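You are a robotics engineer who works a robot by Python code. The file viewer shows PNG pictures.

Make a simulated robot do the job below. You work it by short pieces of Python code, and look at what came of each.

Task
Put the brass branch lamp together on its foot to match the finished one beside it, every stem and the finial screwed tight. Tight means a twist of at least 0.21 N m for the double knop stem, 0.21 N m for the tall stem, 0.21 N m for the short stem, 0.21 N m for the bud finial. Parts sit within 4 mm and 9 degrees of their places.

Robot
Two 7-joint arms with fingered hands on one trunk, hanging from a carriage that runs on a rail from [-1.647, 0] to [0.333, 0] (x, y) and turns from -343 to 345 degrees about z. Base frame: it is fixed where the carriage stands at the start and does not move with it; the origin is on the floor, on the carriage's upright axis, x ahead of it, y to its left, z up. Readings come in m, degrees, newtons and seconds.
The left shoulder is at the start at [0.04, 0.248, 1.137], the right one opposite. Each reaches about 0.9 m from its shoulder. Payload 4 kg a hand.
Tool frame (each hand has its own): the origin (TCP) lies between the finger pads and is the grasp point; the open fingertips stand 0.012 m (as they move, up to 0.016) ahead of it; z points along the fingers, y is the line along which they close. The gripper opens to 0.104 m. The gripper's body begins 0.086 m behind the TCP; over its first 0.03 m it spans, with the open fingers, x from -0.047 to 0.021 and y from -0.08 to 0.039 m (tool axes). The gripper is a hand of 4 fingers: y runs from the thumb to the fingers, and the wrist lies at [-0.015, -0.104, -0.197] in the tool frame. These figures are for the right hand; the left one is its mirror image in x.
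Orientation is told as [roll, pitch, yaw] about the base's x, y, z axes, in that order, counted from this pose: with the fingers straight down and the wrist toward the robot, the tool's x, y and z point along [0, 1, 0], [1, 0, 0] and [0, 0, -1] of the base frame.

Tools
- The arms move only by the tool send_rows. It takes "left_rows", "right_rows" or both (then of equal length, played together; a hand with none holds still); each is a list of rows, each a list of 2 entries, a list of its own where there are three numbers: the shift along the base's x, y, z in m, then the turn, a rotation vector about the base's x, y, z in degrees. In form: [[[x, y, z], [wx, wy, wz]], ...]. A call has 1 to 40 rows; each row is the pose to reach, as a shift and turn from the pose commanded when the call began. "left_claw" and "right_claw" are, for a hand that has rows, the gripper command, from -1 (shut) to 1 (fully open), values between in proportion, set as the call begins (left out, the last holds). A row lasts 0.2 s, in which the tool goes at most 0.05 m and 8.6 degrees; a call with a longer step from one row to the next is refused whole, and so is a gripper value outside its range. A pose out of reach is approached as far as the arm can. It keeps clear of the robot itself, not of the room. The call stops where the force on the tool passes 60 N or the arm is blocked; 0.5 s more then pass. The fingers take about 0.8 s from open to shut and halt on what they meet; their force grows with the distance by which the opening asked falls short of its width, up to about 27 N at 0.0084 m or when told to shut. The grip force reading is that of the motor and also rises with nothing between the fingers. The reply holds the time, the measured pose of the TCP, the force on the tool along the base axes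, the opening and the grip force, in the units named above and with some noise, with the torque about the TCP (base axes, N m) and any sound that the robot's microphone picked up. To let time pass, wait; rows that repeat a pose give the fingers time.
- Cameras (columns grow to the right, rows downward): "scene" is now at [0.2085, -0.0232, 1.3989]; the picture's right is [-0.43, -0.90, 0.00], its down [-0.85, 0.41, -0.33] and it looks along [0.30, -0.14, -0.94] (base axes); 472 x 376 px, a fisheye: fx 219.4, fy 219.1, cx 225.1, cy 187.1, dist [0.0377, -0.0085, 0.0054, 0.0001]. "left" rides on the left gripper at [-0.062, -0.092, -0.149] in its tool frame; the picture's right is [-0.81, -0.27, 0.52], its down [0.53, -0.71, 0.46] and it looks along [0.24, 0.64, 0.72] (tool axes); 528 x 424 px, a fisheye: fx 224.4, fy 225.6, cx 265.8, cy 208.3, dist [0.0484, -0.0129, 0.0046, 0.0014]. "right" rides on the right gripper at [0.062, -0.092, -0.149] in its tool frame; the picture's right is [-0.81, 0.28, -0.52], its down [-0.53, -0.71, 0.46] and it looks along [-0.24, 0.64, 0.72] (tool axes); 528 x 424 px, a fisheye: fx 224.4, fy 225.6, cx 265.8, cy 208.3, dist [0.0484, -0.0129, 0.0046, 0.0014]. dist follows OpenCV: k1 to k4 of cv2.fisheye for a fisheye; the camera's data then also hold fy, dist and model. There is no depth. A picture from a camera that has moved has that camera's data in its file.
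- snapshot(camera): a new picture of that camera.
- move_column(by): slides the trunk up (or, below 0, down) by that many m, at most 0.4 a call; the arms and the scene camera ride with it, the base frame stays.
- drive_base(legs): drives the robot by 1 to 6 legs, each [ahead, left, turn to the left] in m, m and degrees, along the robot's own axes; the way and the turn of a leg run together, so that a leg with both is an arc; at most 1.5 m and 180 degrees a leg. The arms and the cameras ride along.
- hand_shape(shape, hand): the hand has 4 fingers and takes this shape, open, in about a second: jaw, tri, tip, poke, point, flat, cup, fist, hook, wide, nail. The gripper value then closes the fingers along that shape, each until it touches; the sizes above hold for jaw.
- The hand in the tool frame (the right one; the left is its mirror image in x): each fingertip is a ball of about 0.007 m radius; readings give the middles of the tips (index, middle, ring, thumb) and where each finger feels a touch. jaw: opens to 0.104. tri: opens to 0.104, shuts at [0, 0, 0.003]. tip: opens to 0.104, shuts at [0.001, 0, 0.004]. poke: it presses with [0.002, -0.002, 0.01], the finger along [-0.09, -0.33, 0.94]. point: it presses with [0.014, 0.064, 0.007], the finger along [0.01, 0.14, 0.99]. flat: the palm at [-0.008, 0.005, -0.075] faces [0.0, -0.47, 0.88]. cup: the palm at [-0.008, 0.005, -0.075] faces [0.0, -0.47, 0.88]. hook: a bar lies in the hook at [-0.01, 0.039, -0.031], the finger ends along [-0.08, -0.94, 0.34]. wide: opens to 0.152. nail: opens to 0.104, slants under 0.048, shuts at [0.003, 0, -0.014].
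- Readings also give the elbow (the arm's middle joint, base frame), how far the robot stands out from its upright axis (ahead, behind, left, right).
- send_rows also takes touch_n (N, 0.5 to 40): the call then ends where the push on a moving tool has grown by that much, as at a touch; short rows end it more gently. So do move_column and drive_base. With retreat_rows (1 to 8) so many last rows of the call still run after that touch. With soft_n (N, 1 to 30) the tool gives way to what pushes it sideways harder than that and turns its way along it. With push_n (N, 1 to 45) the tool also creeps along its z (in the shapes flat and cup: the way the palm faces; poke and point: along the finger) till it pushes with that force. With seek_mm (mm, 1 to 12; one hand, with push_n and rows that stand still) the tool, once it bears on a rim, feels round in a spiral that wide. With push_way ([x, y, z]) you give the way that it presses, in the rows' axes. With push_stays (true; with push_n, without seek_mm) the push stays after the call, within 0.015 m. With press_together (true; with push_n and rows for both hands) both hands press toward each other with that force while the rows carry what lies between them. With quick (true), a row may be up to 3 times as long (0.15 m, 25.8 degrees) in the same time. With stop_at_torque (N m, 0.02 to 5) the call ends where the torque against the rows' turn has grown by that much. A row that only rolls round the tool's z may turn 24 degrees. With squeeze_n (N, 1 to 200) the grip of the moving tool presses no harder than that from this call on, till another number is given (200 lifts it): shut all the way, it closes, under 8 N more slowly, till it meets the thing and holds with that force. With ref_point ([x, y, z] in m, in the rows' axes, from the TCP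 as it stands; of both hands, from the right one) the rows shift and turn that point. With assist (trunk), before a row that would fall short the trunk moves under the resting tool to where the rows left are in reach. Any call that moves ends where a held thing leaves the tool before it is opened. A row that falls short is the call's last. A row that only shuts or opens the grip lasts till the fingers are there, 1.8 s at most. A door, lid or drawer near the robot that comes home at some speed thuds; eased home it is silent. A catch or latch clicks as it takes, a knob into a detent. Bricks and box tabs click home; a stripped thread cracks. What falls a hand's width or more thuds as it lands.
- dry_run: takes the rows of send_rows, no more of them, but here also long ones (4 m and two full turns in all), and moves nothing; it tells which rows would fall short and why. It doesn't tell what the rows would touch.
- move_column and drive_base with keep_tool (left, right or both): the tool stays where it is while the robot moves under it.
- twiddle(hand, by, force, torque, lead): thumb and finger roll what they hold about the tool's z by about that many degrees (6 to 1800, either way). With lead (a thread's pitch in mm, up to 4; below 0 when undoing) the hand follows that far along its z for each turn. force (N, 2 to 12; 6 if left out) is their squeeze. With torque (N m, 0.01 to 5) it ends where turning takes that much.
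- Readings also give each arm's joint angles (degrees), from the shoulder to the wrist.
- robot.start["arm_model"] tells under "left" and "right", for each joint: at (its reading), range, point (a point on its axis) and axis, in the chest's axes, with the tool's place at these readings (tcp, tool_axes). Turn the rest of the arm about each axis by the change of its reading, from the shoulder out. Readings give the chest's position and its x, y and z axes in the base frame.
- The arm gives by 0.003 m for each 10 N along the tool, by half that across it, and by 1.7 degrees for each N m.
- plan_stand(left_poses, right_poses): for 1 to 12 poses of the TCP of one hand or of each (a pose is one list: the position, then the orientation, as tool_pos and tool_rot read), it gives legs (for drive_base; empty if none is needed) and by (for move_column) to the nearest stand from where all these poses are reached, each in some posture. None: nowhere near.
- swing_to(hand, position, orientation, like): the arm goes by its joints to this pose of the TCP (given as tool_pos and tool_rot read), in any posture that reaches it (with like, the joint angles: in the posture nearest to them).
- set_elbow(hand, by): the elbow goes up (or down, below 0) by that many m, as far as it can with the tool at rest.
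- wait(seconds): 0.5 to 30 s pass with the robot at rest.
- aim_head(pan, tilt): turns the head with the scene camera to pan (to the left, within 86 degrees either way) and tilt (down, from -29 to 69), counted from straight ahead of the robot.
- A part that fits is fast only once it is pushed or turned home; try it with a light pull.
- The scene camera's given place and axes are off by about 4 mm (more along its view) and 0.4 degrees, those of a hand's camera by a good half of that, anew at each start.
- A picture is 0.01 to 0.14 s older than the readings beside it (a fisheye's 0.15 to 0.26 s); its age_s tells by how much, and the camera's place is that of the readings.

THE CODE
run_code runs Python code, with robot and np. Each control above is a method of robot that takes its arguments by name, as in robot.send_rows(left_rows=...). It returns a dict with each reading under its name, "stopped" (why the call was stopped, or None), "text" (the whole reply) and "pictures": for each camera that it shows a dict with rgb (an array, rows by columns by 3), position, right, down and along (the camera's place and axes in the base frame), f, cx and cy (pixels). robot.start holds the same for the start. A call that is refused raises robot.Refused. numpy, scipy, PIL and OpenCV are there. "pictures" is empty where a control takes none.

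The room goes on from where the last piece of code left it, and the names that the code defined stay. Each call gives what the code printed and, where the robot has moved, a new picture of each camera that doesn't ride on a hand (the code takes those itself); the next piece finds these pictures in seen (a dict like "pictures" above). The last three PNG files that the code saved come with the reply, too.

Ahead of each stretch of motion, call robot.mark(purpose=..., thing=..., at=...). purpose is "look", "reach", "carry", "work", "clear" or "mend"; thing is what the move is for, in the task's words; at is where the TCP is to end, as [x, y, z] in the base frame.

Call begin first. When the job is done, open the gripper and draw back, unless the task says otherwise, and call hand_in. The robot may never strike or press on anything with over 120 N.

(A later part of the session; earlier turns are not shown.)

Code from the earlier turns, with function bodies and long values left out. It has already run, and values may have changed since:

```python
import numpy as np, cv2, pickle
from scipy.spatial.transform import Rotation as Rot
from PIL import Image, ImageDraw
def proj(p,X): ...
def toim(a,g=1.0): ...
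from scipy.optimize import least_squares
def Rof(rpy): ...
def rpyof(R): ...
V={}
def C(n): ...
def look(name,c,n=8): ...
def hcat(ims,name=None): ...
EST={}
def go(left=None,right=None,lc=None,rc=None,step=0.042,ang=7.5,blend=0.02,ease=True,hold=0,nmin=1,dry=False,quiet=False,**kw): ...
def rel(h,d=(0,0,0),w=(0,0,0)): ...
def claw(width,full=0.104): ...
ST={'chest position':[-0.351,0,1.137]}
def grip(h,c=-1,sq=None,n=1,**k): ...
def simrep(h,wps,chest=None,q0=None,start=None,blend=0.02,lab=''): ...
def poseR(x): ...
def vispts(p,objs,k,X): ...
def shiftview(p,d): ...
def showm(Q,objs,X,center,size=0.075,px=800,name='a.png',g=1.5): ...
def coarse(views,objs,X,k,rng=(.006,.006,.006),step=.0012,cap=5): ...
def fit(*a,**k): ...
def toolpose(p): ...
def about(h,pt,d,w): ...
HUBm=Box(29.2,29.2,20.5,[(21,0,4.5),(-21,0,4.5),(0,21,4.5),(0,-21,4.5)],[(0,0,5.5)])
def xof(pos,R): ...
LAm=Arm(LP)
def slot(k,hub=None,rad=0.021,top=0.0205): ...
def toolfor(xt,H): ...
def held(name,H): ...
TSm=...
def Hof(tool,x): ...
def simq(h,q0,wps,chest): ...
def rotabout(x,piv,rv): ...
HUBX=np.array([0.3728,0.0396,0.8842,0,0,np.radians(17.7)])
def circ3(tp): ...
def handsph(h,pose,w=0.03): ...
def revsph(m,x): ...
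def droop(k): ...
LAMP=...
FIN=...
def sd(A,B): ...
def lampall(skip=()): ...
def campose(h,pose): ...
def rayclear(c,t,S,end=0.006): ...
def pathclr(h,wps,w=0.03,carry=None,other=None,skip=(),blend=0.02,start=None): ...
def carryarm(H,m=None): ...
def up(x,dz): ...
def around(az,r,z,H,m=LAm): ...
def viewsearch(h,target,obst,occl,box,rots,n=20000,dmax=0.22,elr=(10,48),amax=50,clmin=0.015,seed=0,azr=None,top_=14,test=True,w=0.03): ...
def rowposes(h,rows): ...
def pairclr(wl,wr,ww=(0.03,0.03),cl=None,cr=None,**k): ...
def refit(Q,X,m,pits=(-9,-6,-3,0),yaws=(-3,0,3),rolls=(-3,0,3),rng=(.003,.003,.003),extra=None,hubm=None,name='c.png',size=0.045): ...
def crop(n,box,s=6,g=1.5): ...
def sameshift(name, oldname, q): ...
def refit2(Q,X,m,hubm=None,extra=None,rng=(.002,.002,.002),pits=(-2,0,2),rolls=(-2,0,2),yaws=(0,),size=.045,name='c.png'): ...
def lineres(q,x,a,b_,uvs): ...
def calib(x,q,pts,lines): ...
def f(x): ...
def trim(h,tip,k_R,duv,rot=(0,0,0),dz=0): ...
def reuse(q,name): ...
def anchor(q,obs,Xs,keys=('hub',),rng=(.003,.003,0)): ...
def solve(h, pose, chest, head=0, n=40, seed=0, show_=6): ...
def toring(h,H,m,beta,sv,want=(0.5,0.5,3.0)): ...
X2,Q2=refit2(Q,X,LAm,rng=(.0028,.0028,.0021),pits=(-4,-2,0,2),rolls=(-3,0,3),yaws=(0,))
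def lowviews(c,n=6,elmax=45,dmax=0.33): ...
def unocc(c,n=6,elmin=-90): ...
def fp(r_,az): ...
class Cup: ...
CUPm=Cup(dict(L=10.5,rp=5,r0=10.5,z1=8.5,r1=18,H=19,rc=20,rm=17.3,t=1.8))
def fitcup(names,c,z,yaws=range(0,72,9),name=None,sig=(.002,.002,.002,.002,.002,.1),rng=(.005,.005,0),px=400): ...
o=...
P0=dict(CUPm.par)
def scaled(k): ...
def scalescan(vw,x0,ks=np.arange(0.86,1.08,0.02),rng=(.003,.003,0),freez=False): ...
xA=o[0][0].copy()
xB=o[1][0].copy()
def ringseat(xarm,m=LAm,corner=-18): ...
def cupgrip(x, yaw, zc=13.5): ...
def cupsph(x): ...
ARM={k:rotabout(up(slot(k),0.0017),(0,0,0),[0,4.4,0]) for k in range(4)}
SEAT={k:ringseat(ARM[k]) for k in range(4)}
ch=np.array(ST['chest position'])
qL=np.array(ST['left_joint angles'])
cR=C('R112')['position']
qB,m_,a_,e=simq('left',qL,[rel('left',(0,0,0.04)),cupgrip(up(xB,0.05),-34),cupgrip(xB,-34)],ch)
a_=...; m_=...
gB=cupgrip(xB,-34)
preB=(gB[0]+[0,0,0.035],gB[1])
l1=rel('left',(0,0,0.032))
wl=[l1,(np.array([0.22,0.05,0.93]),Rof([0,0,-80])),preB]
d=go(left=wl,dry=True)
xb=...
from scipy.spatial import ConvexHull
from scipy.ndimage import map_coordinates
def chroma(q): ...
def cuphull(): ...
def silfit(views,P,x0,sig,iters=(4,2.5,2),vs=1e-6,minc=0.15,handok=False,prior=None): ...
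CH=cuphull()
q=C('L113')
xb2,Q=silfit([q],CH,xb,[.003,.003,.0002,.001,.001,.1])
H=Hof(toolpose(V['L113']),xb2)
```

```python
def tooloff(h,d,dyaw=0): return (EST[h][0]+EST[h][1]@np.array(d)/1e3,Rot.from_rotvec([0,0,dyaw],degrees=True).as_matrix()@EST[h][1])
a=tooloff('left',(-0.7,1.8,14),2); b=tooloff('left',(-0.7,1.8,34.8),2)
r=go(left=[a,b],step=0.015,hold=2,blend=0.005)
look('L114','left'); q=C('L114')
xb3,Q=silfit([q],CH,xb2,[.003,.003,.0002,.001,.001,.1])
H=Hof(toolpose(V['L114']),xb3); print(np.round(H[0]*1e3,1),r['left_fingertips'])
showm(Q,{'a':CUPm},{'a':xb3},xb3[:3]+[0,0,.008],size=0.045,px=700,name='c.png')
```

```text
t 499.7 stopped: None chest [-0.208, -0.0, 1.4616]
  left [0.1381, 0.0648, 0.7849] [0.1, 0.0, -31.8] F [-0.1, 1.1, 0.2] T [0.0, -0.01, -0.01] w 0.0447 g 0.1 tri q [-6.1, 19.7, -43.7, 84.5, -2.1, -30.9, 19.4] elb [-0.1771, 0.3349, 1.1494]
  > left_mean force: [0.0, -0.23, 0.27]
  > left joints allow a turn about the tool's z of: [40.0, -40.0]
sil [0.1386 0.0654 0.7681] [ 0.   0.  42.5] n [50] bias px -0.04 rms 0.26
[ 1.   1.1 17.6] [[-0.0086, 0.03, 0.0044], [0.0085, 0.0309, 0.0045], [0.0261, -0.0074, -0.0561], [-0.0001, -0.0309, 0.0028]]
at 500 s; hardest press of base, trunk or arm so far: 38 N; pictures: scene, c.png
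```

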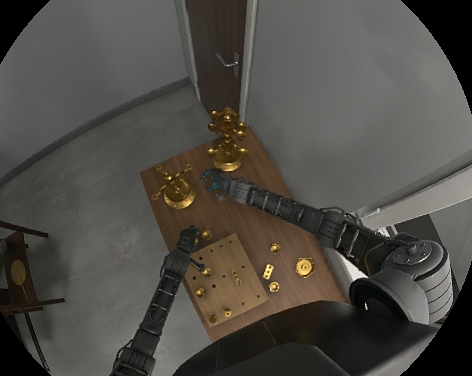

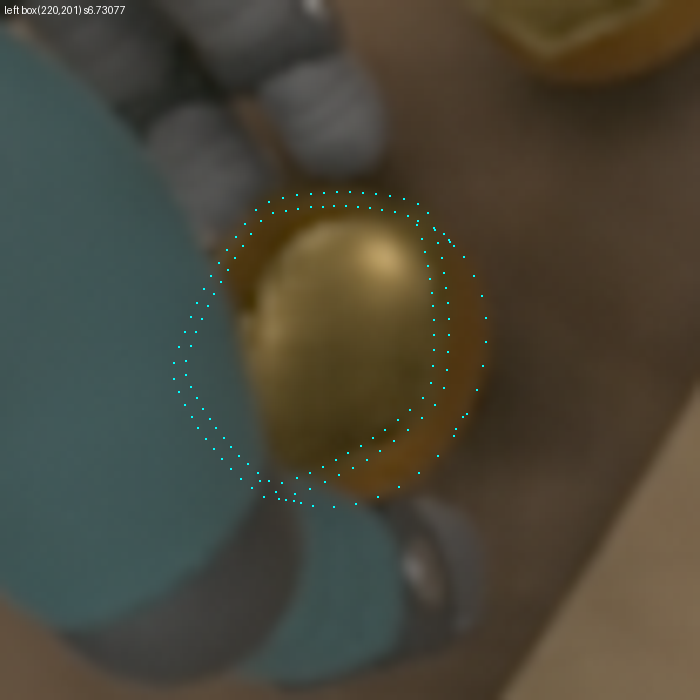

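```python
r=grip('left',-1,sq=7.5,n=3); print(circ3(r['left_fingertips']))
look('L115','left'); q=C('L115')
xb4,Q=silfit([q],CH,xb3,[.003,.003,.0002,.001,.001,.1])
HC=Hof(toolpose(V['L115']),xb4); print(np.round(HC[0]*1e3,1))
showm(Q,{'a':CUPm},{'a':xb4},xb4[:3]+[0,0,.008],size=0.045,px=700,name='c.png')
```

```text
t 501.3 stopped: None chest [-0.208, -0.0001, 1.4616]
  left [0.1381, 0.0649, 0.7849] [0.1, 0.0, -31.8] F [0.7, 0.0, -0.2] T [0.01, -0.04, -0.02] w 0.0305 g 6.4 tri q [-6.1, 19.7, -43.6, 84.5, -2.1, -30.9, 19.4] elb [-0.1765, 0.3369, 1.1521]
  > left_mean force: [-0.03, -0.19, 0.21]
  > left_touch: [[-0.0059, 0.0171, 0.0041], [0.0082, 0.0182, 0.0041], -, [0.0016, -0.0174, 0.0034]]
  > left joints allow a turn about the tool's z of: [40.0, -40.0]
  tips [[-0.0084, 0.0224, 0.0043], [0.0085, 0.0235, 0.0035], [0.025, -0.0072, -0.061], [-0.0005, -0.0241, 0.0031]]
(array([1.5, 0.2]), np.float64(24.4))
sil [0.1398 0.0653 0.7681] [ 0.   0.  42.3] n [34] bias px -0.12 rms 0.28
[ 1.4  2.2 17.5]
at 501 s; hardest press of base, trunk or arm so far: 38 N; pictures: scene, c.png
```

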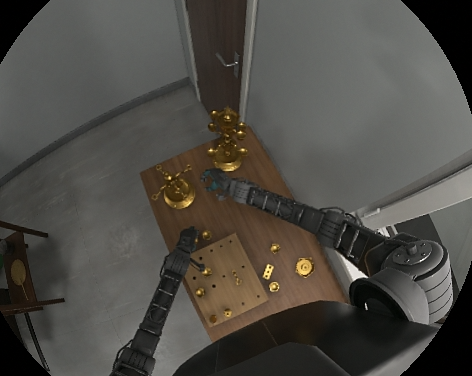

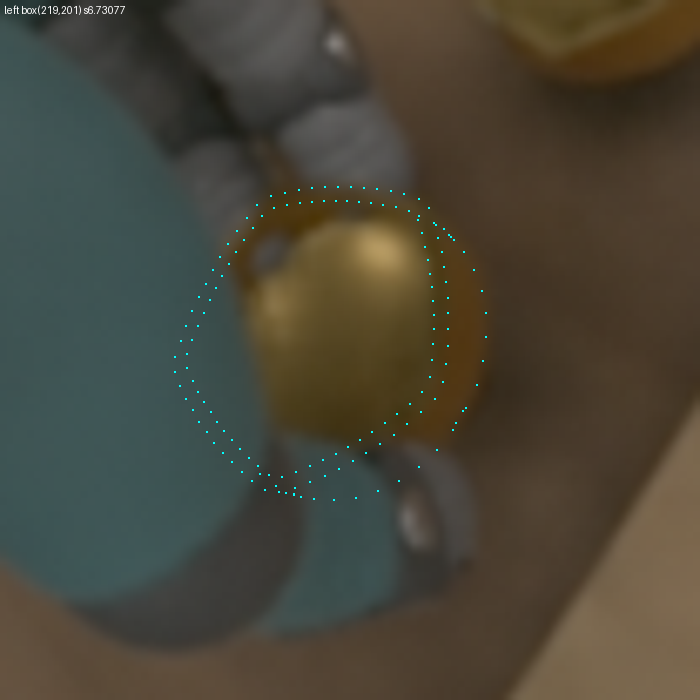

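```python
HC=(np.array([0.0014,0.001,0.0175]),HC[1])
def cupto(seat,H,yaw,dz):
    # tool pose that holds the cup dz over its seat, along the ring's axis, with the hand's yaw nearest to the given one
    best_=None
    for n in range(5):
        R=poseR(seat)@Rot.from_rotvec([0,0,72*n],degrees=True).as_matrix(); t=toolfor(xof(seat[:3]+R[:,2]*dz,R),H); e=abs((rpyof(t[1])[2]-yaw+180)%360-180)
        if best_ is None or e<best_[0]: best_=(e,t)
    return best_[1]
def carrycup(H): return lambda ps: cupsph(xof(ps[0]+ps[1]@H[0],ps[1]@H[1]))
pre=cupto(SEAT[0],HC,0,0.017); print(pre[0],rpyof(pre[1]))
wl=[rel('left',(0,0,0.05)),(np.array([0.27,0.125,0.98]),Rof([0,0,-22])),(np.array([0.41,0.125,0.99]),Rof([0,0,-10])),(pre[0]+[-0.003,0.01,0.02],pre[1]),pre]
simrep('left',wl); pathclr('left',wl,0.032,carrycup(HC),handsph('right',EST['right']))
robot.mark(purpose="carry",thing="first cup to the front long arm",at=[float(x) for x in pre[0]-[0,0,0.017]])
d=go(left=wl,dry=True)
if 'every row is in reach' in d['text']:
    r=go(left=wl,lc=-1,squeeze_n=9,hold=2); print(circ3(r['left_fingertips']))
    look('L116','left'); look('R116','right')
    xc=held('L116',HC); obc={'c':CUPm,'a':LAm,'hub':HUBm,'ts':TSm}; Xc={'c':xc,'a':ARM[0],'hub':HUBX,'ts':np.r_[HUBX[:3]+[0,0,0.0205],0,0,0]}
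    showm([C('L116'),C('R116')],obc,Xc,SEAT[0][:3]+[-0.015,0,0.005],size=0.06,px=850,name='c.png')
```

```text
[0.4625 0.0671 0.9476] [-1.374   4.2975 -2.3553]
 left clr wall/table/lamp [0.469 0.091 0.193] end elbow [0.057 0.226 1.227] q [ 39.  -1. -34.  47.   6. -52.  29.] margin j2 22
left hand-lamp/fin/zmin[/load-lamp/zmin][/other] [0.022 0.188 0.774 0.002 0.758 0.128] at [0.99 0.99 0.   0.99 0.   0.19]
13 rows: every row is in reach
left fingertips at the last pose, as now bent (base frame): [[0.484, 0.057, 0.942], [0.485, 0.074, 0.942], [0.461, 0.093, 1.009], [0.438, 0.068, 0.947]]
t 504.6 stopped: None chest [-0.2081, -0.0, 1.4616]
  left [0.4627, 0.0675, 0.9473] [-1.3, 4.4, -2.3] F [0.2, -0.1, -1.4] T [-0.01, -0.03, -0.01] w 0.0284 g 8.9 tri q [39.8, 0.8, -36.9, 47.8, 8.6, -52.3, 30.5] elb [0.0617, 0.2339, 1.2285]
  > left_mean force: [-0.05, 0.07, -0.95]
  > left_touch: [[-0.0057, 0.0176, 0.0035], [0.0075, 0.0178, 0.0044], -, [0.0015, -0.0172, 0.0034]]
  > left joints allow a turn about the tool's z of: [50.0, -40.0]
(array([1.2, 0.7]), np.float64(23.3))
at 505 s; hardest press of base, trunk or arm so far: 38 N; pictures: scene, c.png
```

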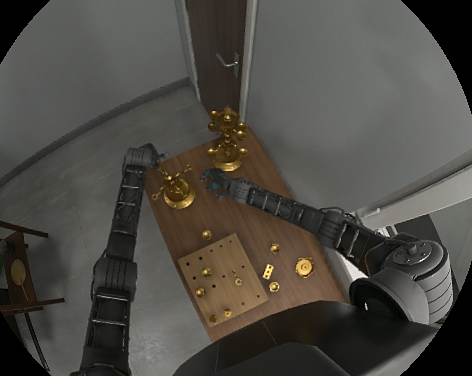

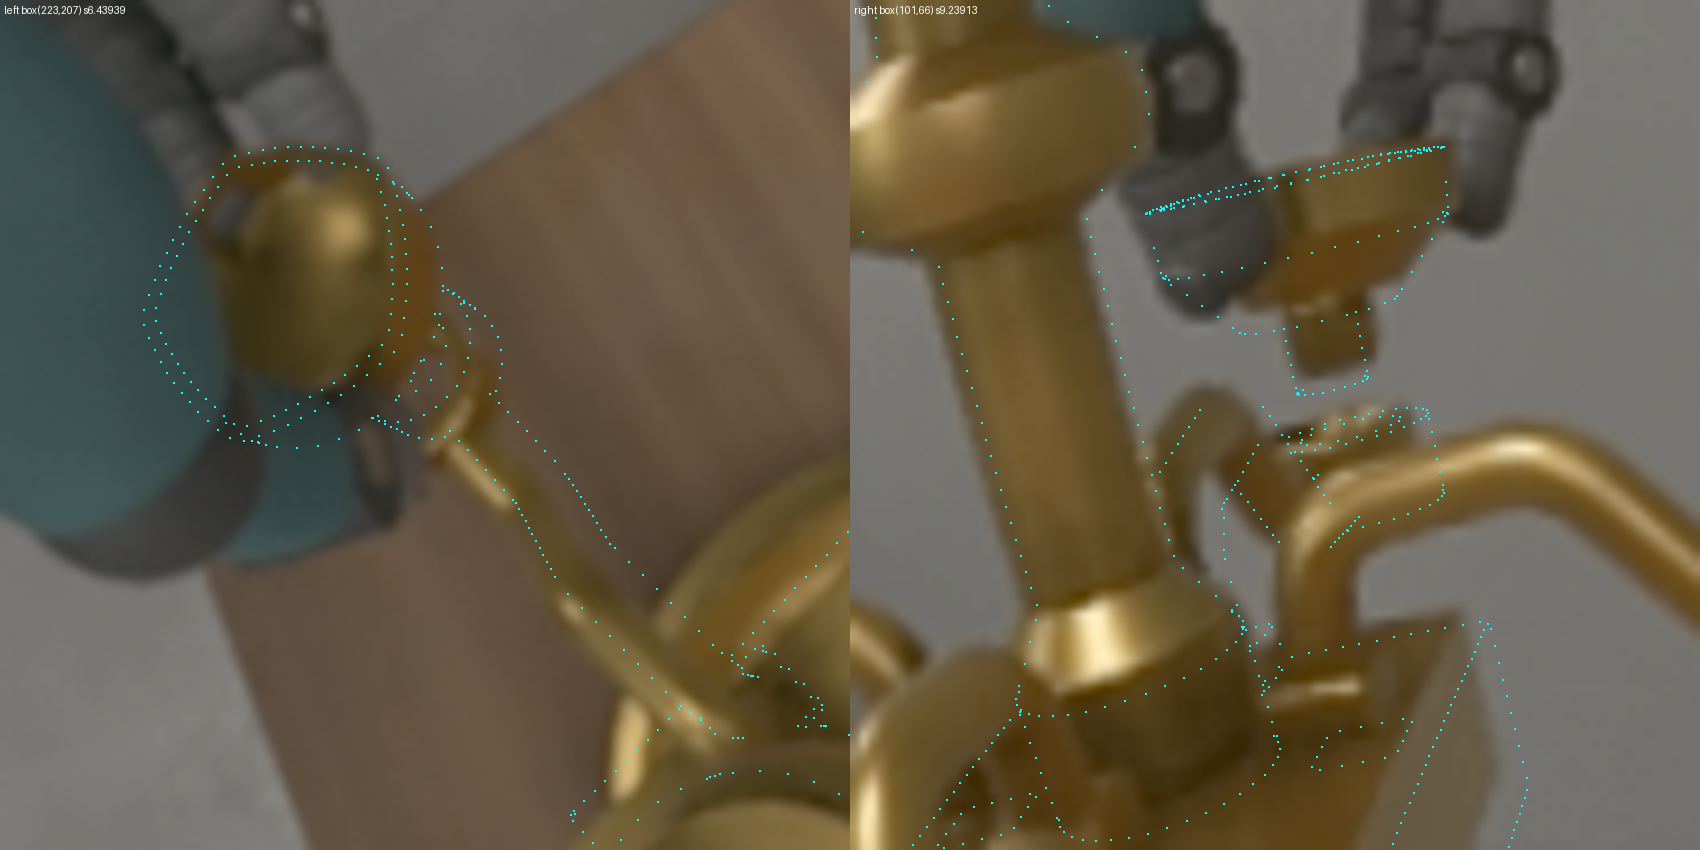

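```python
TSX=np.r_[HUBX[:3]+[0,0,0.0205],0,0,0]
def anchor3(q,obs,Xs,key,rng=(.004,.004,.003),step=.0008):
    Xv=coarse([q],obs,Xs,key,rng=rng,step=step); return shiftview(q,np.r_[np.array(Xs[key][:3])-Xv[key][:3],0,0,0])
def fitseat(Q,xc,xarm,extra,m=LAm,name='c.png',size=0.05,rng=(.003,.003,.003),hub=None,hubm=None,sa=(.001,.001,.001,.02,.015,.03)):
    obs={'c':CUPm,'a':m,'hub':hubm or HUBm}; X={'c':xc,'a':xarm,'hub':HUBX if hub is None else hub}
    SG={'c':[.002,.002,.002,.03,.03,.05],'a':list(sa),'hub':[.0005,.0005,.0005,.004,.004,.01]}
    for k,(mm,xx) in extra.items(): obs[k]=mm; X[k]=xx; SG[k]=[.001,.001,.001]
    if rng: X=coarse(Q,obs,X,'c',rng=rng,step=.0007)
    X,Q=fit(Q,obs,X,SG,ws=(2.5,2,1.5,1.2),vs=(.001,.12),use={(j,k) for j in range(len(Q)) for k in('c','a','hub')},skiphand=True)
    s=ringseat(X['a'],m); showm(Q,obs,X,s[:3]+[0,0,0.008],size=size,px=850,name=name); cuperr(X,m); return X,Q
def cuperr(X,m=LAm):
    s=ringseat(X['a'],m,0); Rs=poseR(s); Rc=poseR(X['c']); tip=X['c'][:3]+Rc@[0,0,-0.010]; e=Rs.T@(tip-s[:3]); ax=Rs.T@Rc[:,2]
    print('cup tip off (u,v,w)',np.round(e*1e3,1),'world',np.round((tip-s[:3])*1e3,1),'axis',np.round(np.degrees(ax[:2]),1),'corner',round((np.degrees(np.arctan2(*(Rs.T@Rc[:,0])[1::-1]))+18+36)%72-36,1)); return tip,s,Rs,Rc
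qR=anchor3(reuse(Q2[1],'R116'),obc,Xc,'hub',rng=(.002,.002,.002),step=.0005)
qL=anchor3(C('L116'),obc,Xc,'a',rng=(.005,.005,0)); print(qL['position']-C('L116')['position'],qR['position']-C('R116')['position'])
xc=held('L116',HC); xc[:3]+=qL['position']-C('L116')['position']
X,Q=fitseat([qL,qR],xc,ARM[0],{'ts':(TSm,TSX),'a3':(LAm,ARM[3])})
```

```text
[ 0.005  -0.0022  0.    ] [-0.0034 -0.0051 -0.0003]
  c [0.4659 0.0672 0.9306] tilt [-1.7  4.4 72.2] sd [0.6 0.6 0.6] [1.2 1.  1.5]
  a [0.3931 0.0458 0.9062] tilt [-0.7  4.1 18. ] sd [0.4 0.5 0.5] [0.7 0.5 0.3]
  hub [0.3728 0.0396 0.8844] tilt [-0.1  0.1 18.1] sd [0.4 0.4 0.4] [0.2 0.2 0.2]
  ts [0.3728 0.0396 0.9047] tilt [0. 0. 0.] sd [1. 1. 1.] [0. 0. 0.]
  a3 [0.3792 0.0196 0.9064] tilt [  4.2   1.3 -72.3] sd [1. 1. 1.] [0. 0. 0.]
  pts [(0, 'c', 39, 0.37), (0, 'a', 107, 0.42), (0, 'hub', 141, 0.23), (1, 'c', 21, 0.29), (1, 'a', 49, 0.38), (1, 'hub', 148, 0.32)]
cup tip off (u,v,w) [ 3.  -2.1  7.7] world [ 4.1 -1.   7.4] axis [0.6 0.8] corner 0.1
at 505 s; hardest press of base, trunk or arm so far: 38 N; pictures: c.png
```

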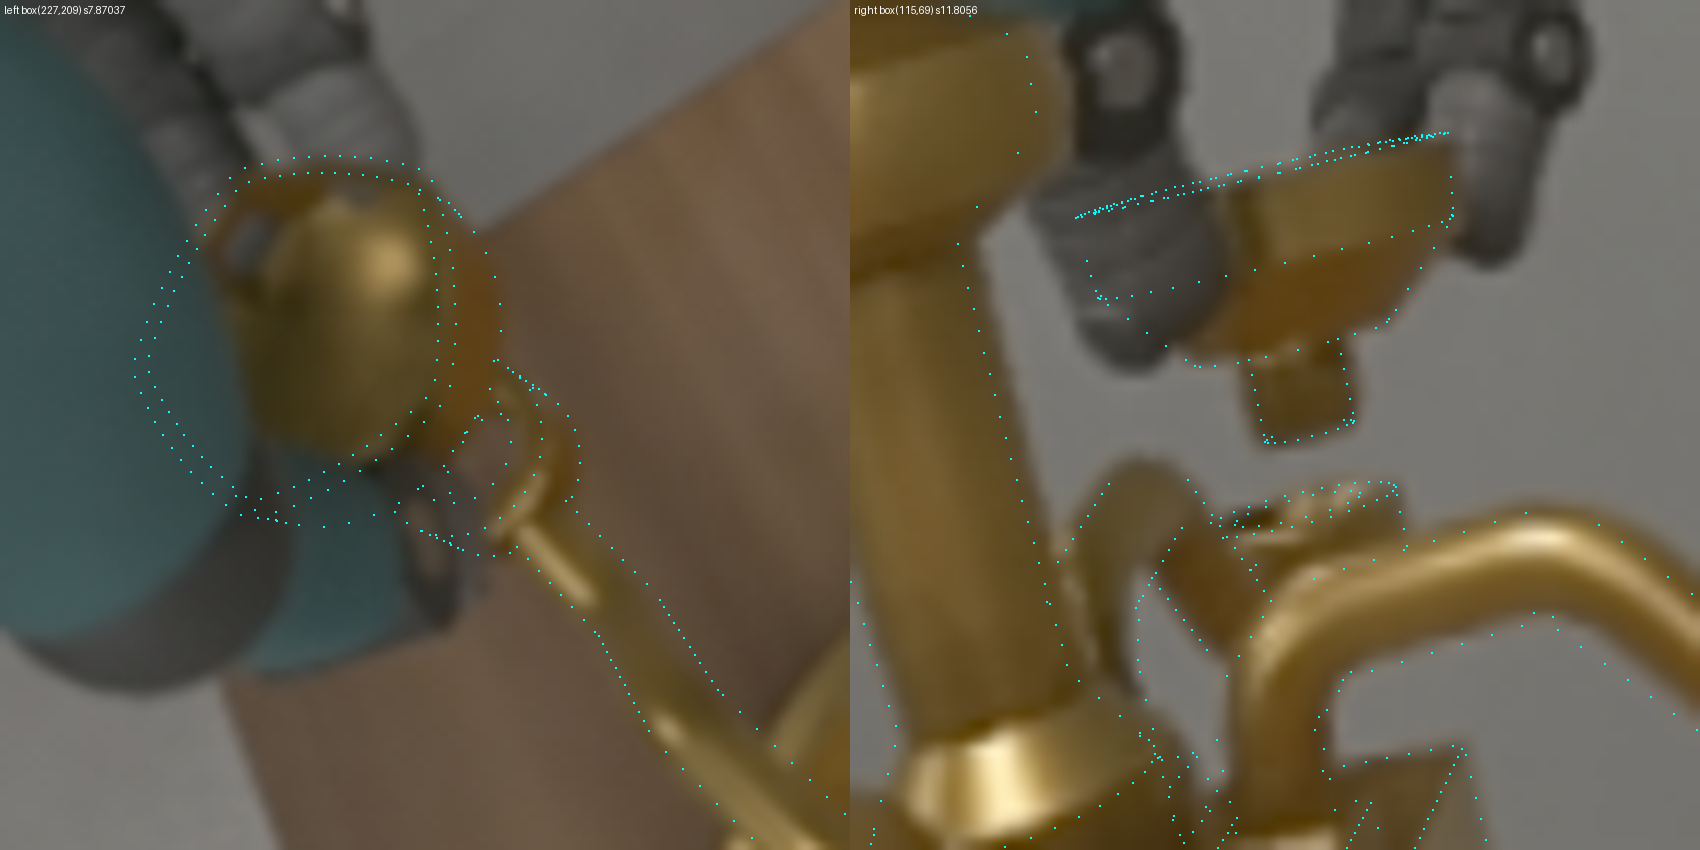

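```python
CUPm.set({**CUPm.par,'rp':5.4}); P0=dict(CUPm.par)
def cupalign(h,X,above,m=LAm,rot=True):
    tip,s,Rs,Rc=cuperr(X,m); d=s[:3]+Rs[:,2]*above-tip
    w=np.degrees(np.cross(Rc[:,2],Rs[:,2])) if rot else np.zeros(3)
    p,R=EST[h]; tipE=p+R@(HC[0]+HC[1]@[0,0,-0.010]); t=about(h,tipE,d,w)
    Rw=Rot.from_rotvec(w,degrees=True).as_matrix(); return t,xof(tip+d+Rw@Rc@[0,0,0.010],Rw@Rc)
tg,xe=cupalign('left',X,0.002)
r=go(left=[tg],step=0.005,hold=2)
look('L117','left'); look('R117','right')
obc={'c':CUPm,'a':LAm,'hub':HUBm,'ts':TSm}
qL=anchor3(sameshift('L117','L116',Q[0]),obc,{**X,'c':xe},'a',rng=(.002,.002,0),step=.0005)
X2,Q2=fitseat([qL,reuse(Q[1],'R117')],xe,X['a'],{'ts':(TSm,TSX),'a3':(LAm,ARM[3])},rng=(.0021,.0021,.0021),size=0.04)
```

```text
cup tip off (u,v,w) [ 3.  -2.1  7.7] world [ 4.1 -1.   7.4] axis [0.6 0.8] corner 0.1
t 505.4 stopped: None chest [-0.2081, -0.0, 1.4616]
  left [0.4581, 0.0673, 0.9415] [-0.4, 4.1, -2.2] F [-0.5, 0.4, -0.7] T [-0.02, 0.0, 0.01] w 0.0284 g 8.6 tri q [39.0, 0.9, -37.4, 48.5, 7.0, -52.2, 31.6] elb [0.0582, 0.2338, 1.2261]
  > left_mean force: [0.09, 0.08, -0.5]
  > left_touch: [[-0.0058, 0.0177, 0.004], [0.0084, 0.0185, 0.0045], -, [0.0026, -0.0172, 0.0037]]
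  > left joints allow a turn about the tool's z of: [50.0, -40.0]
  c [0.4641 0.0697 0.924 ] tilt [ 0.6  5.1 69.7] sd [0.6 0.5 0.5] [1.  0.9 1.9]
  a [0.393  0.0462 0.9064] tilt [ 0.6  4.9 18.1] sd [0.4 0.5 0.5] [0.6 0.4 0.3]
  hub [0.3729 0.0394 0.8841] tilt [-0.2  0.  18.2] sd [0.4 0.4 0.4] [0.2 0.2 0.2]
  ts [0.3728 0.0396 0.9047] tilt [0. 0. 0.] sd [1. 1. 1.] [0. 0. 0.]
  a3 [0.3792 0.0196 0.9064] tilt [  4.2   1.3 -72.3] sd [1. 1. 1.] [0. 0. 0.]
  pts [(0, 'c', 38, 0.28), (0, 'a', 103, 0.37), (0, 'hub', 126, 0.2), (1, 'c', 41, 0.33), (1, 'a', 66, 0.33), (1, 'hub', 155, 0.29)]
cup tip off (u,v,w) [2.4 0.9 1.1] world [2.1 1.6 0.9] axis [ 0.3 -0.1] corner -2.4
at 505 s; hardest press of base, trunk or arm so far: 38 N; pictures: scene, c.png
```

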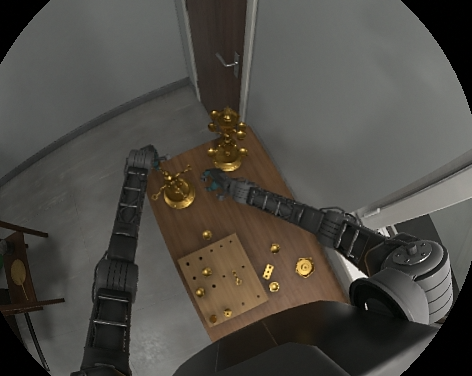

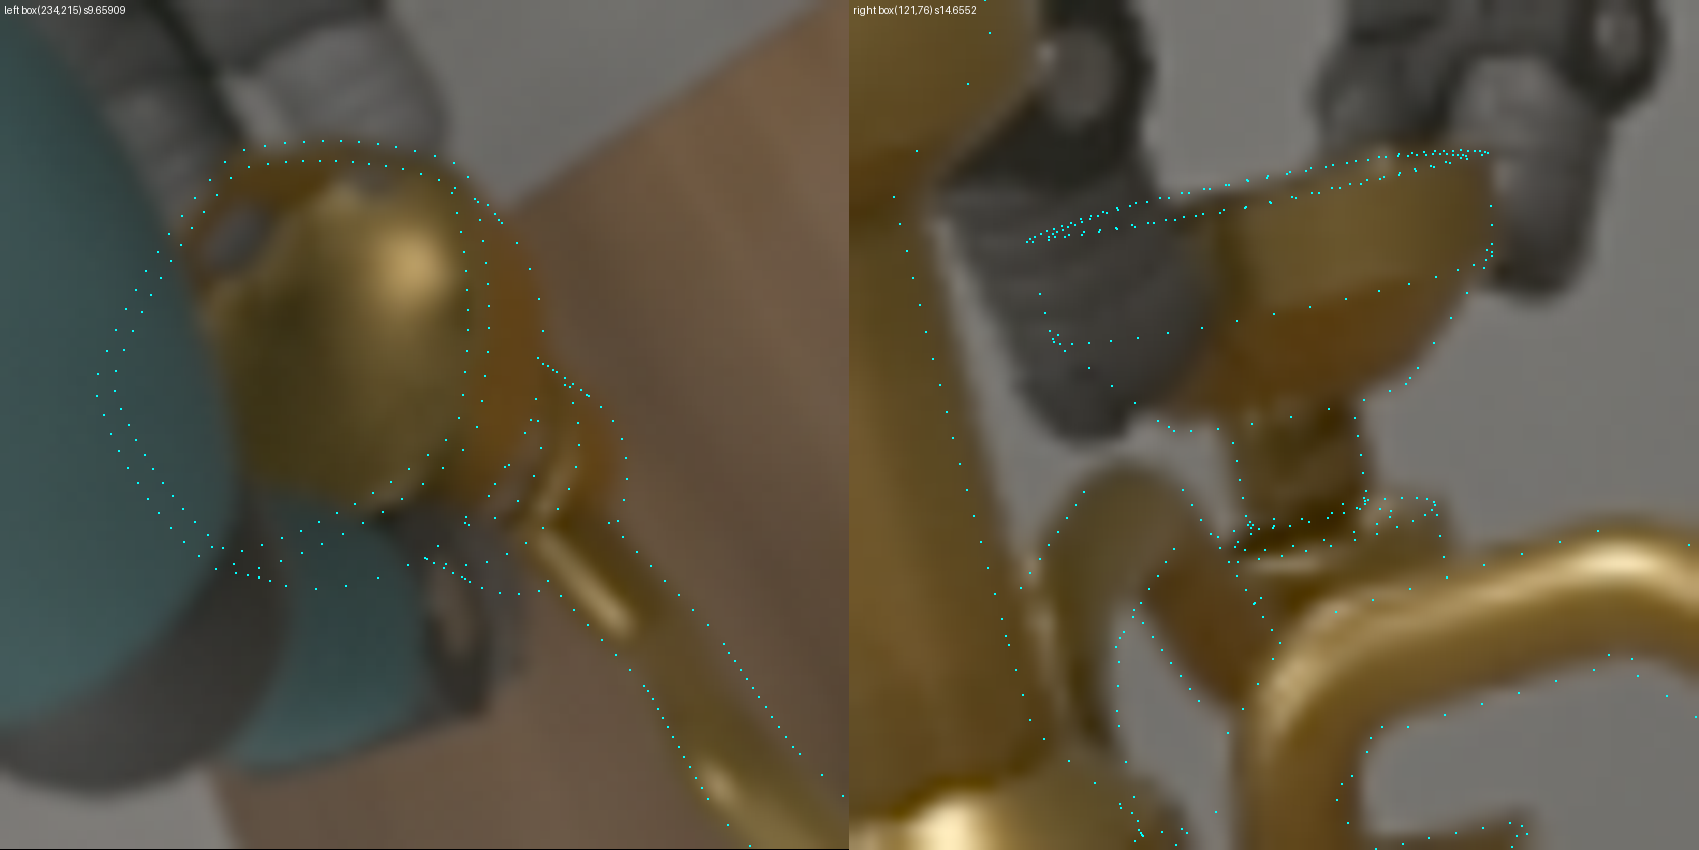

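```python
def ov2(q,obs,X,box,s=12,g=2.0,keys=None):
    im=toim(q['rgb'],g).crop(box); im=im.resize((im.width*s,im.height*s),Image.BICUBIC); d=ImageDraw.Draw(im)
    for k in keys or obs:
        P=vispts(q,obs,k,X)[0]@poseR(X[k]).T+X[k][:3]
        for x,y in (proj(q,P)-box[:2]+.5)*s: d.rectangle([x-.5,y-.5,x+.5,y+.5],fill=(0,255,255) if k=='c' else (255,0,255))
    return im
o2={'c':CUPm,'a':LAm}
hcat([ov2(Q[0],o2,{k:X[k] for k in o2},(262,235,322,300),13),ov2(Q2[0],o2,{k:X2[k] for k in o2},(262,235,322,300),13)],'c.png')
print(Q[0]['position']-C('L116')['position'],Q2[0]['position']-C('L117')['position'],Q2[0]['position']-Q[0]['position'],toolpose(V['L117'])[0]-toolpose(V['L116'])[0])
```

```text
[ 0.0042 -0.0017 -0.0009] [ 0.0054 -0.0001 -0.0007] [-0.004  -0.0012 -0.0059] [-0.0038 -0.0007 -0.0046]
at 505 s; hardest press of base, trunk or arm so far: 38 N; pictures: c.png
```

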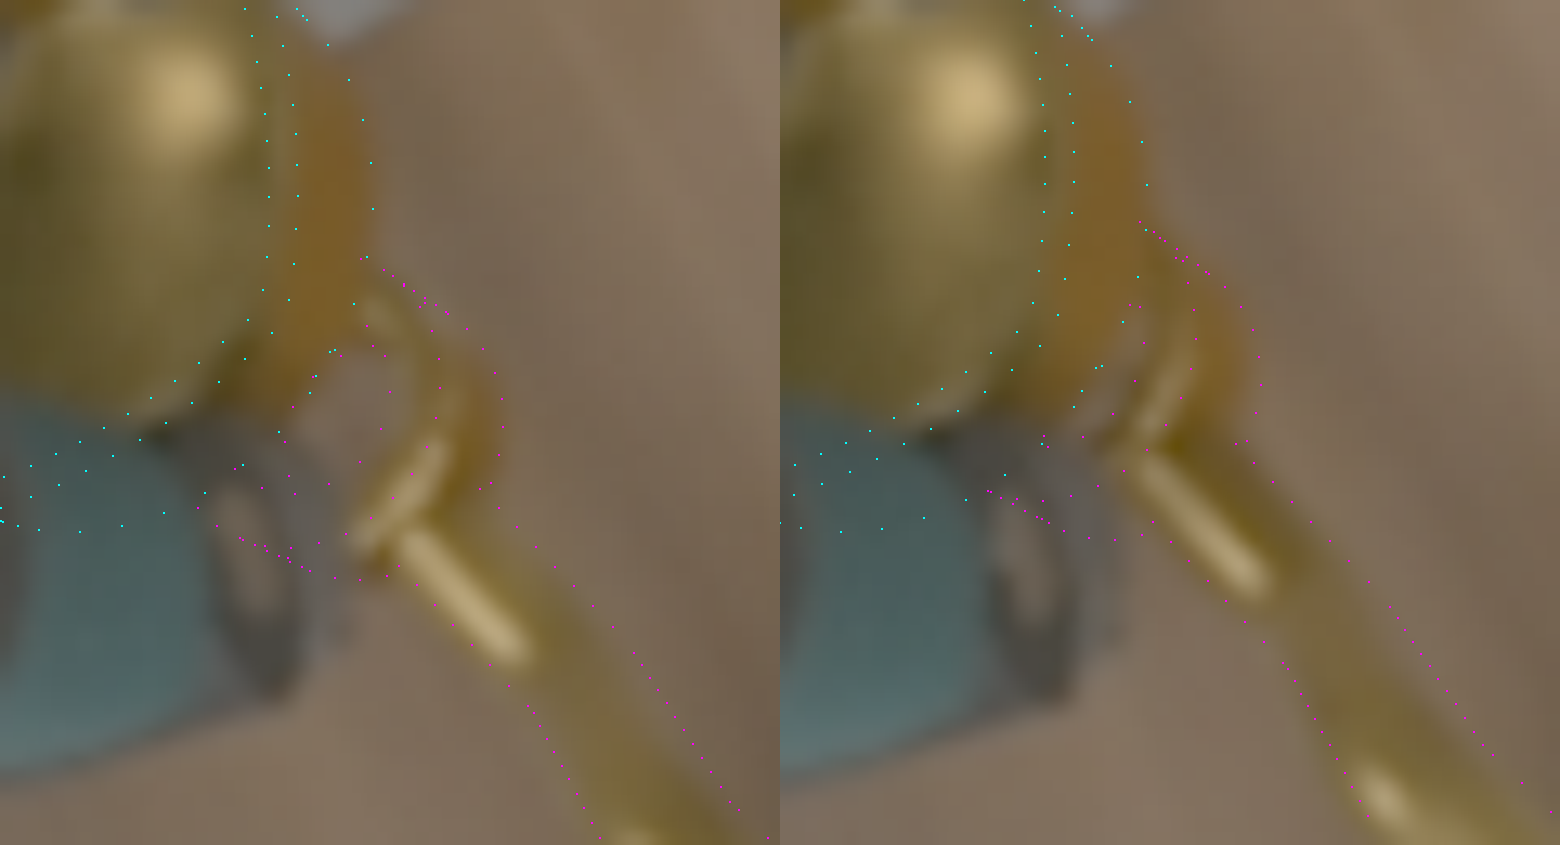

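```python
ax=poseR(ringseat(X2['a']))[:,2]
a=rel('left',(-0.0009,-0.0006,0)); z0=EST['left'][0][2]
r=go(left=[a],hold=1,quiet=True)
r=go(left=[(a[0]-ax*0.0135,a[1])],step=0.0017,ease=False,touch_n=1.5); print('sank',z0-r['left_tool_pos'][2],r['left_fingertips'])
look('L118','left'); look('R118','right')
hcat([crop('L118',(245,220,325,300),10,1.8),crop('R118',(115,70,195,150),10,1.8)],'c.png')
```

```text
t 508.5 stopped: stopped in row 9 (left hand): the force on the tool changed by as much as was asked; the commanded pose now lies on the row's line, as far along as the tool got chest [-0.208, -0.0, 1.4616]
  left [0.4576, 0.0672, 0.9312] [-0.4, 4.1, -2.2] F [0.2, 0.4, 0.3] T [-0.02, 0.02, -0.01] w 0.0284 g 8.9 tri q [38.9, 0.4, -37.5, 46.4, 6.6, -50.3, 31.8] elb [0.0573, 0.2342, 1.2248]
  > left_touch: [[-0.0059, 0.0168, 0.0047], [0.0081, 0.0183, 0.0039], -, [0.0022, -0.0185, 0.0035]]
  > left joints allow a turn about the tool's z of: [50.0, -40.0]
  > stopped in row 9 (left hand): the force on the tool changed by as much as was asked; the commanded pose now lies on the row's line, as far along as the tool got
sank 0.010692047240887792 [[-0.0098, 0.0212, 0.0034], [0.009, 0.0226, 0.0038], [0.0253, -0.0046, -0.0668], [0.001, -0.0232, 0.0033]]
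at 509 s; hardest press of base, trunk or arm so far: 38 N; pictures: scene, c.png
```

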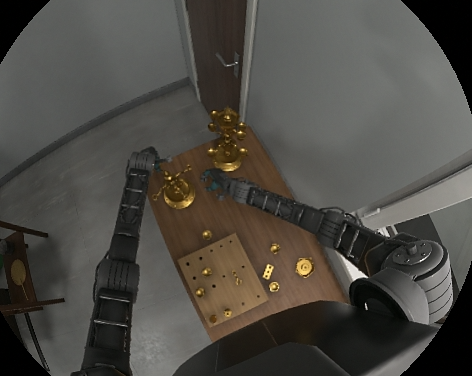

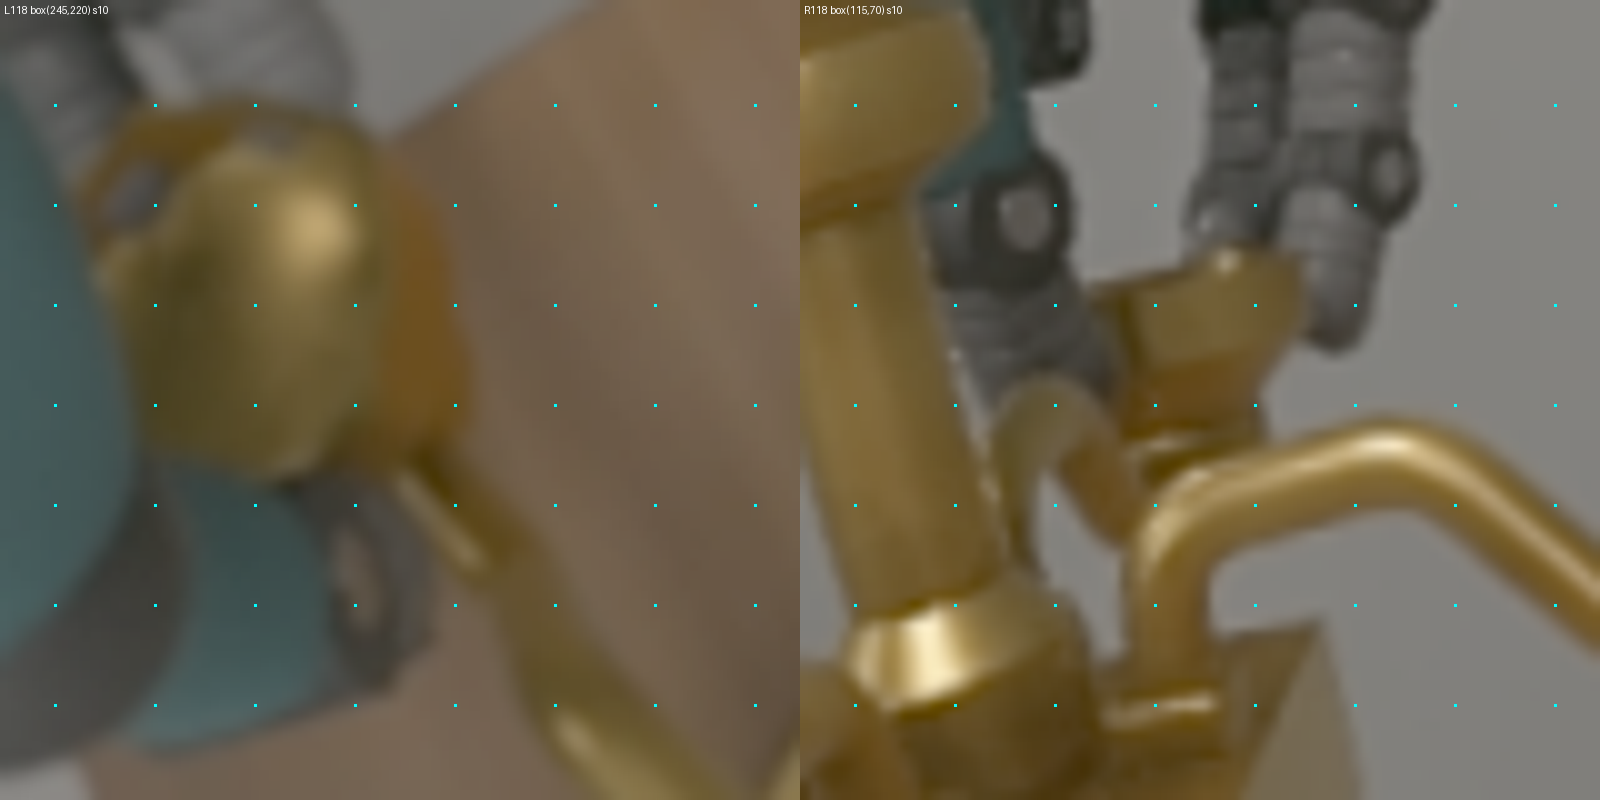

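```python
ARM[0]=X2['a']; LAMP['c0']=cupsph(ringseat(ARM[0]))
robot.mark(purpose="clear",thing="first cup",at=[0.457,0.07,0.97])
r=grip('left',claw(0.047))
gA=cupgrip(xA+np.r_[0.0012,-0.0005,0,0,0,0],-36); preA=(gA[0]+[0,0,0.035],gA[1])
wl=[rel('left',(0,0,0.035)),(np.array([0.40,0.125,0.99]),Rof([0,0,-10])),(np.array([0.26,0.10,0.97]),Rof([0,0,-25])),(preA[0]+[0.01,0.01,0.04],preA[1]),preA]
simrep('left',wl); pathclr('left',wl,0.047,None,handsph('right',EST['right']),skip=('c0','a0'))
robot.mark(purpose="reach",thing="second cup",at=[float(x) for x in gA[0]])
d=go(left=wl,dry=True)
if 'every row is in reach' in d['text']:
    r=go(left=wl,hold=2)
    look('L119','left'); look('R119','right'); q=C('L119')
    xb,Q,im=fitcup(['L119'],xA[:2],xA[2],yaws=(36,),sig=(.003,.003,.0003,.002,.002,.1)); xb[:3]-=Q[0]['position']-q['position']
    xb2,Q=silfit([q],CH,xb,[.003,.003,.0002,.001,.001,.1])
    hcat([im,showm(Q,{'a':CUPm},{'a':xb2},xb2[:3]+[0,0,.008],size=0.035,px=400),crop('R119',(115,70,195,150),5,1.6)],'c.png')
    for x_ in(xb,xb2): print(np.round(Hof(toolpose(V['L119']),x_)[0]*1e3,1),np.degrees(x_[5]))
```

```text
t 510.8 stopped: None chest [-0.208, -0.0, 1.4616]
  left [0.4563, 0.067, 0.9298] [-0.4, 4.1, -2.2] F [-0.2, -0.6, 0.3] T [0.0, 0.0, 0.02] w 0.0464 g 0.0 tri q [38.9, 0.3, -37.5, 46.4, 6.5, -50.3, 31.9] elb [0.0577, 0.2292, 1.2247]
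  > left_mean force: [-0.37, -0.15, 0.25]
  > left joints allow a turn about the tool's z of: [50.0, -40.0]
  tips [[-0.0092, 0.0308, 0.0035], [0.0094, 0.0313, 0.0041], [0.0258, -0.0061, -0.0552], [-0.0013, -0.0316, 0.0032]]
 left clr wall/table/lamp [0.416 0.127 0.19 ] end elbow [-0.152  0.326  1.145] q [ -1.  18. -52.  88.  -2. -38.  21.] margin j2 23
left hand-lamp/fin/zmin[/load-lamp/zmin][/other] [0.025 0.18  0.809 0.075] at [0.   0.   0.99 0.85]
13 rows: every row is in reach
left fingertips at the last pose, as now bent (base frame): [[0.157, -0.023, 0.816], [0.168, -0.008, 0.816], [0.147, 0.027, 0.876], [0.112, 0.023, 0.817]]
t 514.1 stopped: None chest [-0.208, -0.0, 1.4616]
  left [0.1378, 0.0037, 0.8191] [0.2, 0.1, -36.8] F [-0.3, 0.3, 0.1] T [-0.01, 0.0, 0.02] w 0.0462 g 0.1 tri q [-1.3, 17.8, -51.0, 88.0, -2.5, -37.9, 20.6] elb [-0.1519, 0.3242, 1.1436]
  > left_mean force: [-0.17, -0.13, -0.2]
  > left joints allow a turn about the tool's z of: [160.0, -50.0]
  a [0.1369 0.0034 0.7677] tilt [ 0.   0.  36.2] sd [1.5 1.4 0.3] [0.1 0.1 1.5]
  pts [(0, 'a', 87, 0.31)]
sil [0.136  0.0031 0.7682] [-0.   0.  38.6] n [82] bias px -0.69 rms 0.26
[-0.8 -0.6 51. ] 36.24584420426772
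[-1.5 -1.2 51. ] 38.58072227791435
at 514 s; hardest press of base, trunk or arm so far: 38 N; pictures: scene, a.png, c.png
```

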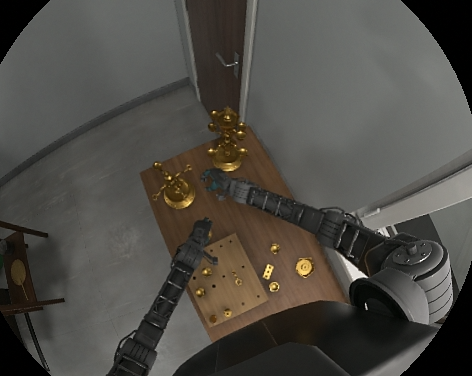

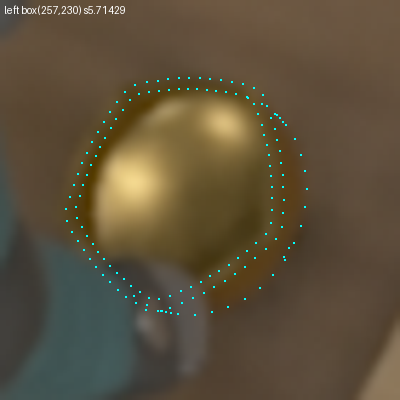

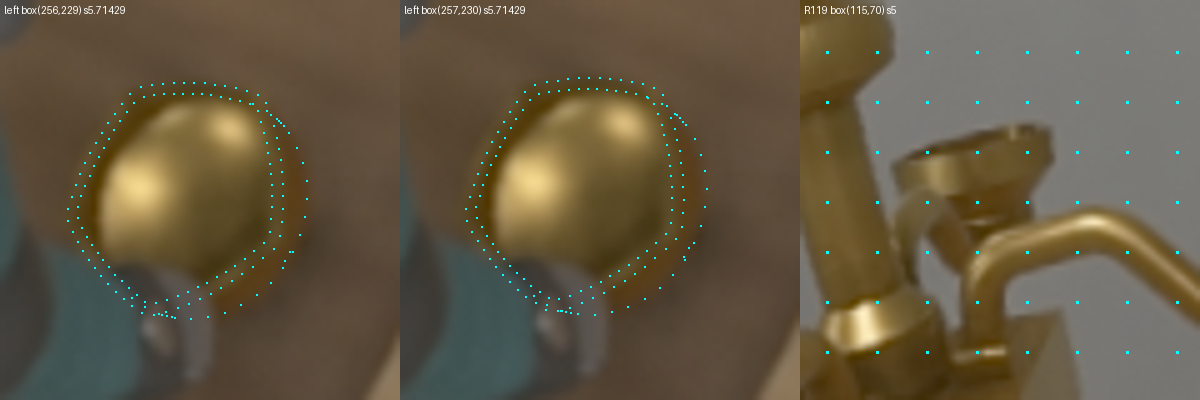

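```python
def pickcup(h,d,name,xb):
    r=go(**{h:[tooloff(h,(d[0],d[1],14)),tooloff(h,d)]},step=0.015,hold=0,blend=0.005,quiet=True)
    r=grip(h,-1,sq=7.5,n=3); c,rad=circ3(r[h+'_fingertips']); print(c,rad)
    look(name,h); q=C(name); x,Q=silfit([q],CH,xb,[.003,.003,.0002,.001,.001,.05]); H=Hof(toolpose(V[name]),x); print(np.round(H[0]*1e3,1))
    ok=all(r[h+'_touch'][i] is not None for i in(0,1,3))
    return ok,(np.array([(c[0]/1e3+H[0][0])/2,0.0008,0.0173]),H[1])
ok,HC=pickcup('left',(-0.8,-0.5,34),'L120',xb)
pre=cupto(SEAT[1],HC,-54,0.017); print(pre[0],rpyof(pre[1]))
wl=[rel('left',(0,0,0.05)),(np.array([0.25,0.11,0.96]),Rof([0,0,-48])),(pre[0]+[-0.015,0.003,0.018],pre[1]),pre]
simrep('left',wl); pathclr('left',wl,0.032,carrycup(HC),handsph('right',EST['right']))
robot.mark(purpose="carry",thing="second cup to the left long arm",at=[float(x) for x in pre[0]-[0,0,0.017]])
d=go(left=wl,dry=True)
if ok and 'every row is in reach' in d['text']:
    r=go(left=wl,lc=-1,squeeze_n=9,hold=2); print(circ3(r['left_fingertips']))
    look('L121','left'); look('R121','right')
    Xc={'c':held('L121',HC),'a':ARM[1],'hub':HUBX,'ts':TSX}
    qR=reuse(Q2[1],'R121'); qL=anchor3(C('L121'),obc,Xc,'hub',rng=(.005,.005,0)); print(qL['position']-C('L121')['position'])
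    xc=held('L121',HC); xc[:3]+=qL['position']-C('L121')['position']
    Xc['c']=xc; xarm=coarse([qL,qR],obc,Xc,'a',rng=(.003,.003,.002))['a']
    X,Q=fitseat([qL,qR],xc,xarm,{'ts':(TSm,TSX)})
```

```text
t 516.9 stopped: None chest [-0.208, -0.0, 1.4616]
  left [0.1373, 0.0029, 0.7856] [0.3, 0.1, -36.8] F [1.0, -0.1, 0.5] T [0.0, 0.04, 0.0] w 0.0315 g 6.4 tri q [-0.7, 15.2, -50.9, 80.0, -3.9, -32.4, 20.9] elb [-0.1508, 0.3118, 1.1429]
  > left_mean force: [-0.05, 0.0, 0.05]
  > left_touch: [[-0.006, 0.0179, 0.0041], [0.0077, 0.0171, 0.0039], -, [0.0014, -0.0201, 0.0029]]
  > left joints allow a turn about the tool's z of: [40.0, -40.0]
  tips [[-0.0097, 0.0226, 0.0033], [0.0085, 0.0209, 0.0036], [0.0249, -0.007, -0.0615], [0.0004, -0.0246, 0.0029]]
[-2.7 -0.6] 24.2
sil [0.136  0.0045 0.7682] [-0.   0.  37.1] n [44] bias px -0.04 rms 0.32
[-0.6 -0.1 17.7]
[0.3448 0.1318 0.9472] [ -1.0648  -4.0646 -56.1339]
 left clr wall/table/lamp [0.415 0.092 0.322] end elbow [-0.005  0.404  1.226] q [ 31.  33. -51.  78.  69. -43. -36.] margin j2 38
left hand-lamp/fin/zmin[/load-lamp/zmin][/other] [0.02  0.217 0.774 0.002 0.758 0.078] at [0.99 0.44 0.   0.99 0.   0.19]
10 rows: every row is in reach
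left fingertips at the last pose, as now bent (base frame): [[0.349, 0.108, 0.945], [0.364, 0.118, 0.945], [0.36, 0.155, 1.008], [0.331, 0.152, 0.943]]
t 519.4 stopped: None chest [-0.208, -0.0, 1.4618]
  left [0.344, 0.1309, 0.9474] [-1.2, -4.1, -56.1] F [-0.2, 0.3, -0.2] T [0.0, 0.0, -0.02] w 0.0316 g 9.3 tri q [31.3, 33.8, -52.5, 77.9, 69.9, -42.2, -35.6] elb [-0.0028, 0.4071, 1.2319]
  > left_mean force: [-0.18, -0.02, -0.73]
  > left_touch: [[-0.0064, 0.0177, 0.004], [0.0082, 0.0176, 0.0039], -, [0.0004, -0.0189, 0.0028]]
  > left joints allow a turn about the tool's z of: [80.0, -190.0]
(array([-2.7, -0.5]), np.float64(24.1))
[0.001 0.001 0.   ]
  c [0.3448 0.1314 0.9295] tilt [-4.3 -0.2 15.8] sd [0.5 0.5 0.5] [0.9 0.7 1.9]
  a [0.3651 0.0595 0.9067] tilt [ -4.6  -0.9 107.7] sd [0.5 0.4 0.4] [0.3 0.6 0.3]
  hub [0.3728 0.0393 0.8843] tilt [-0.1  0.1 17.9] sd [0.4 0.4 0.4] [0.2 0.2 0.3]
  ts [0.3728 0.0396 0.9047] tilt [0. 0. 0.] sd [1. 1. 1.] [0. 0. 0.]
  pts [(0, 'c', 52, 0.32), (0, 'a', 114, 0.36), (0, 'hub', 160, 0.36), (1, 'c', 62, 0.22), (1, 'a', 77, 0.34), (1, 'hub', 144, 0.27)]
cup tip off (u,v,w) [ 1.9 -2.2  6.5] world [1.4 3.  6.3] axis [-0.4 -0.6] corner -1.8
at 519 s; hardest press of base, trunk or arm so far: 38 N; pictures: scene, c.png
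```

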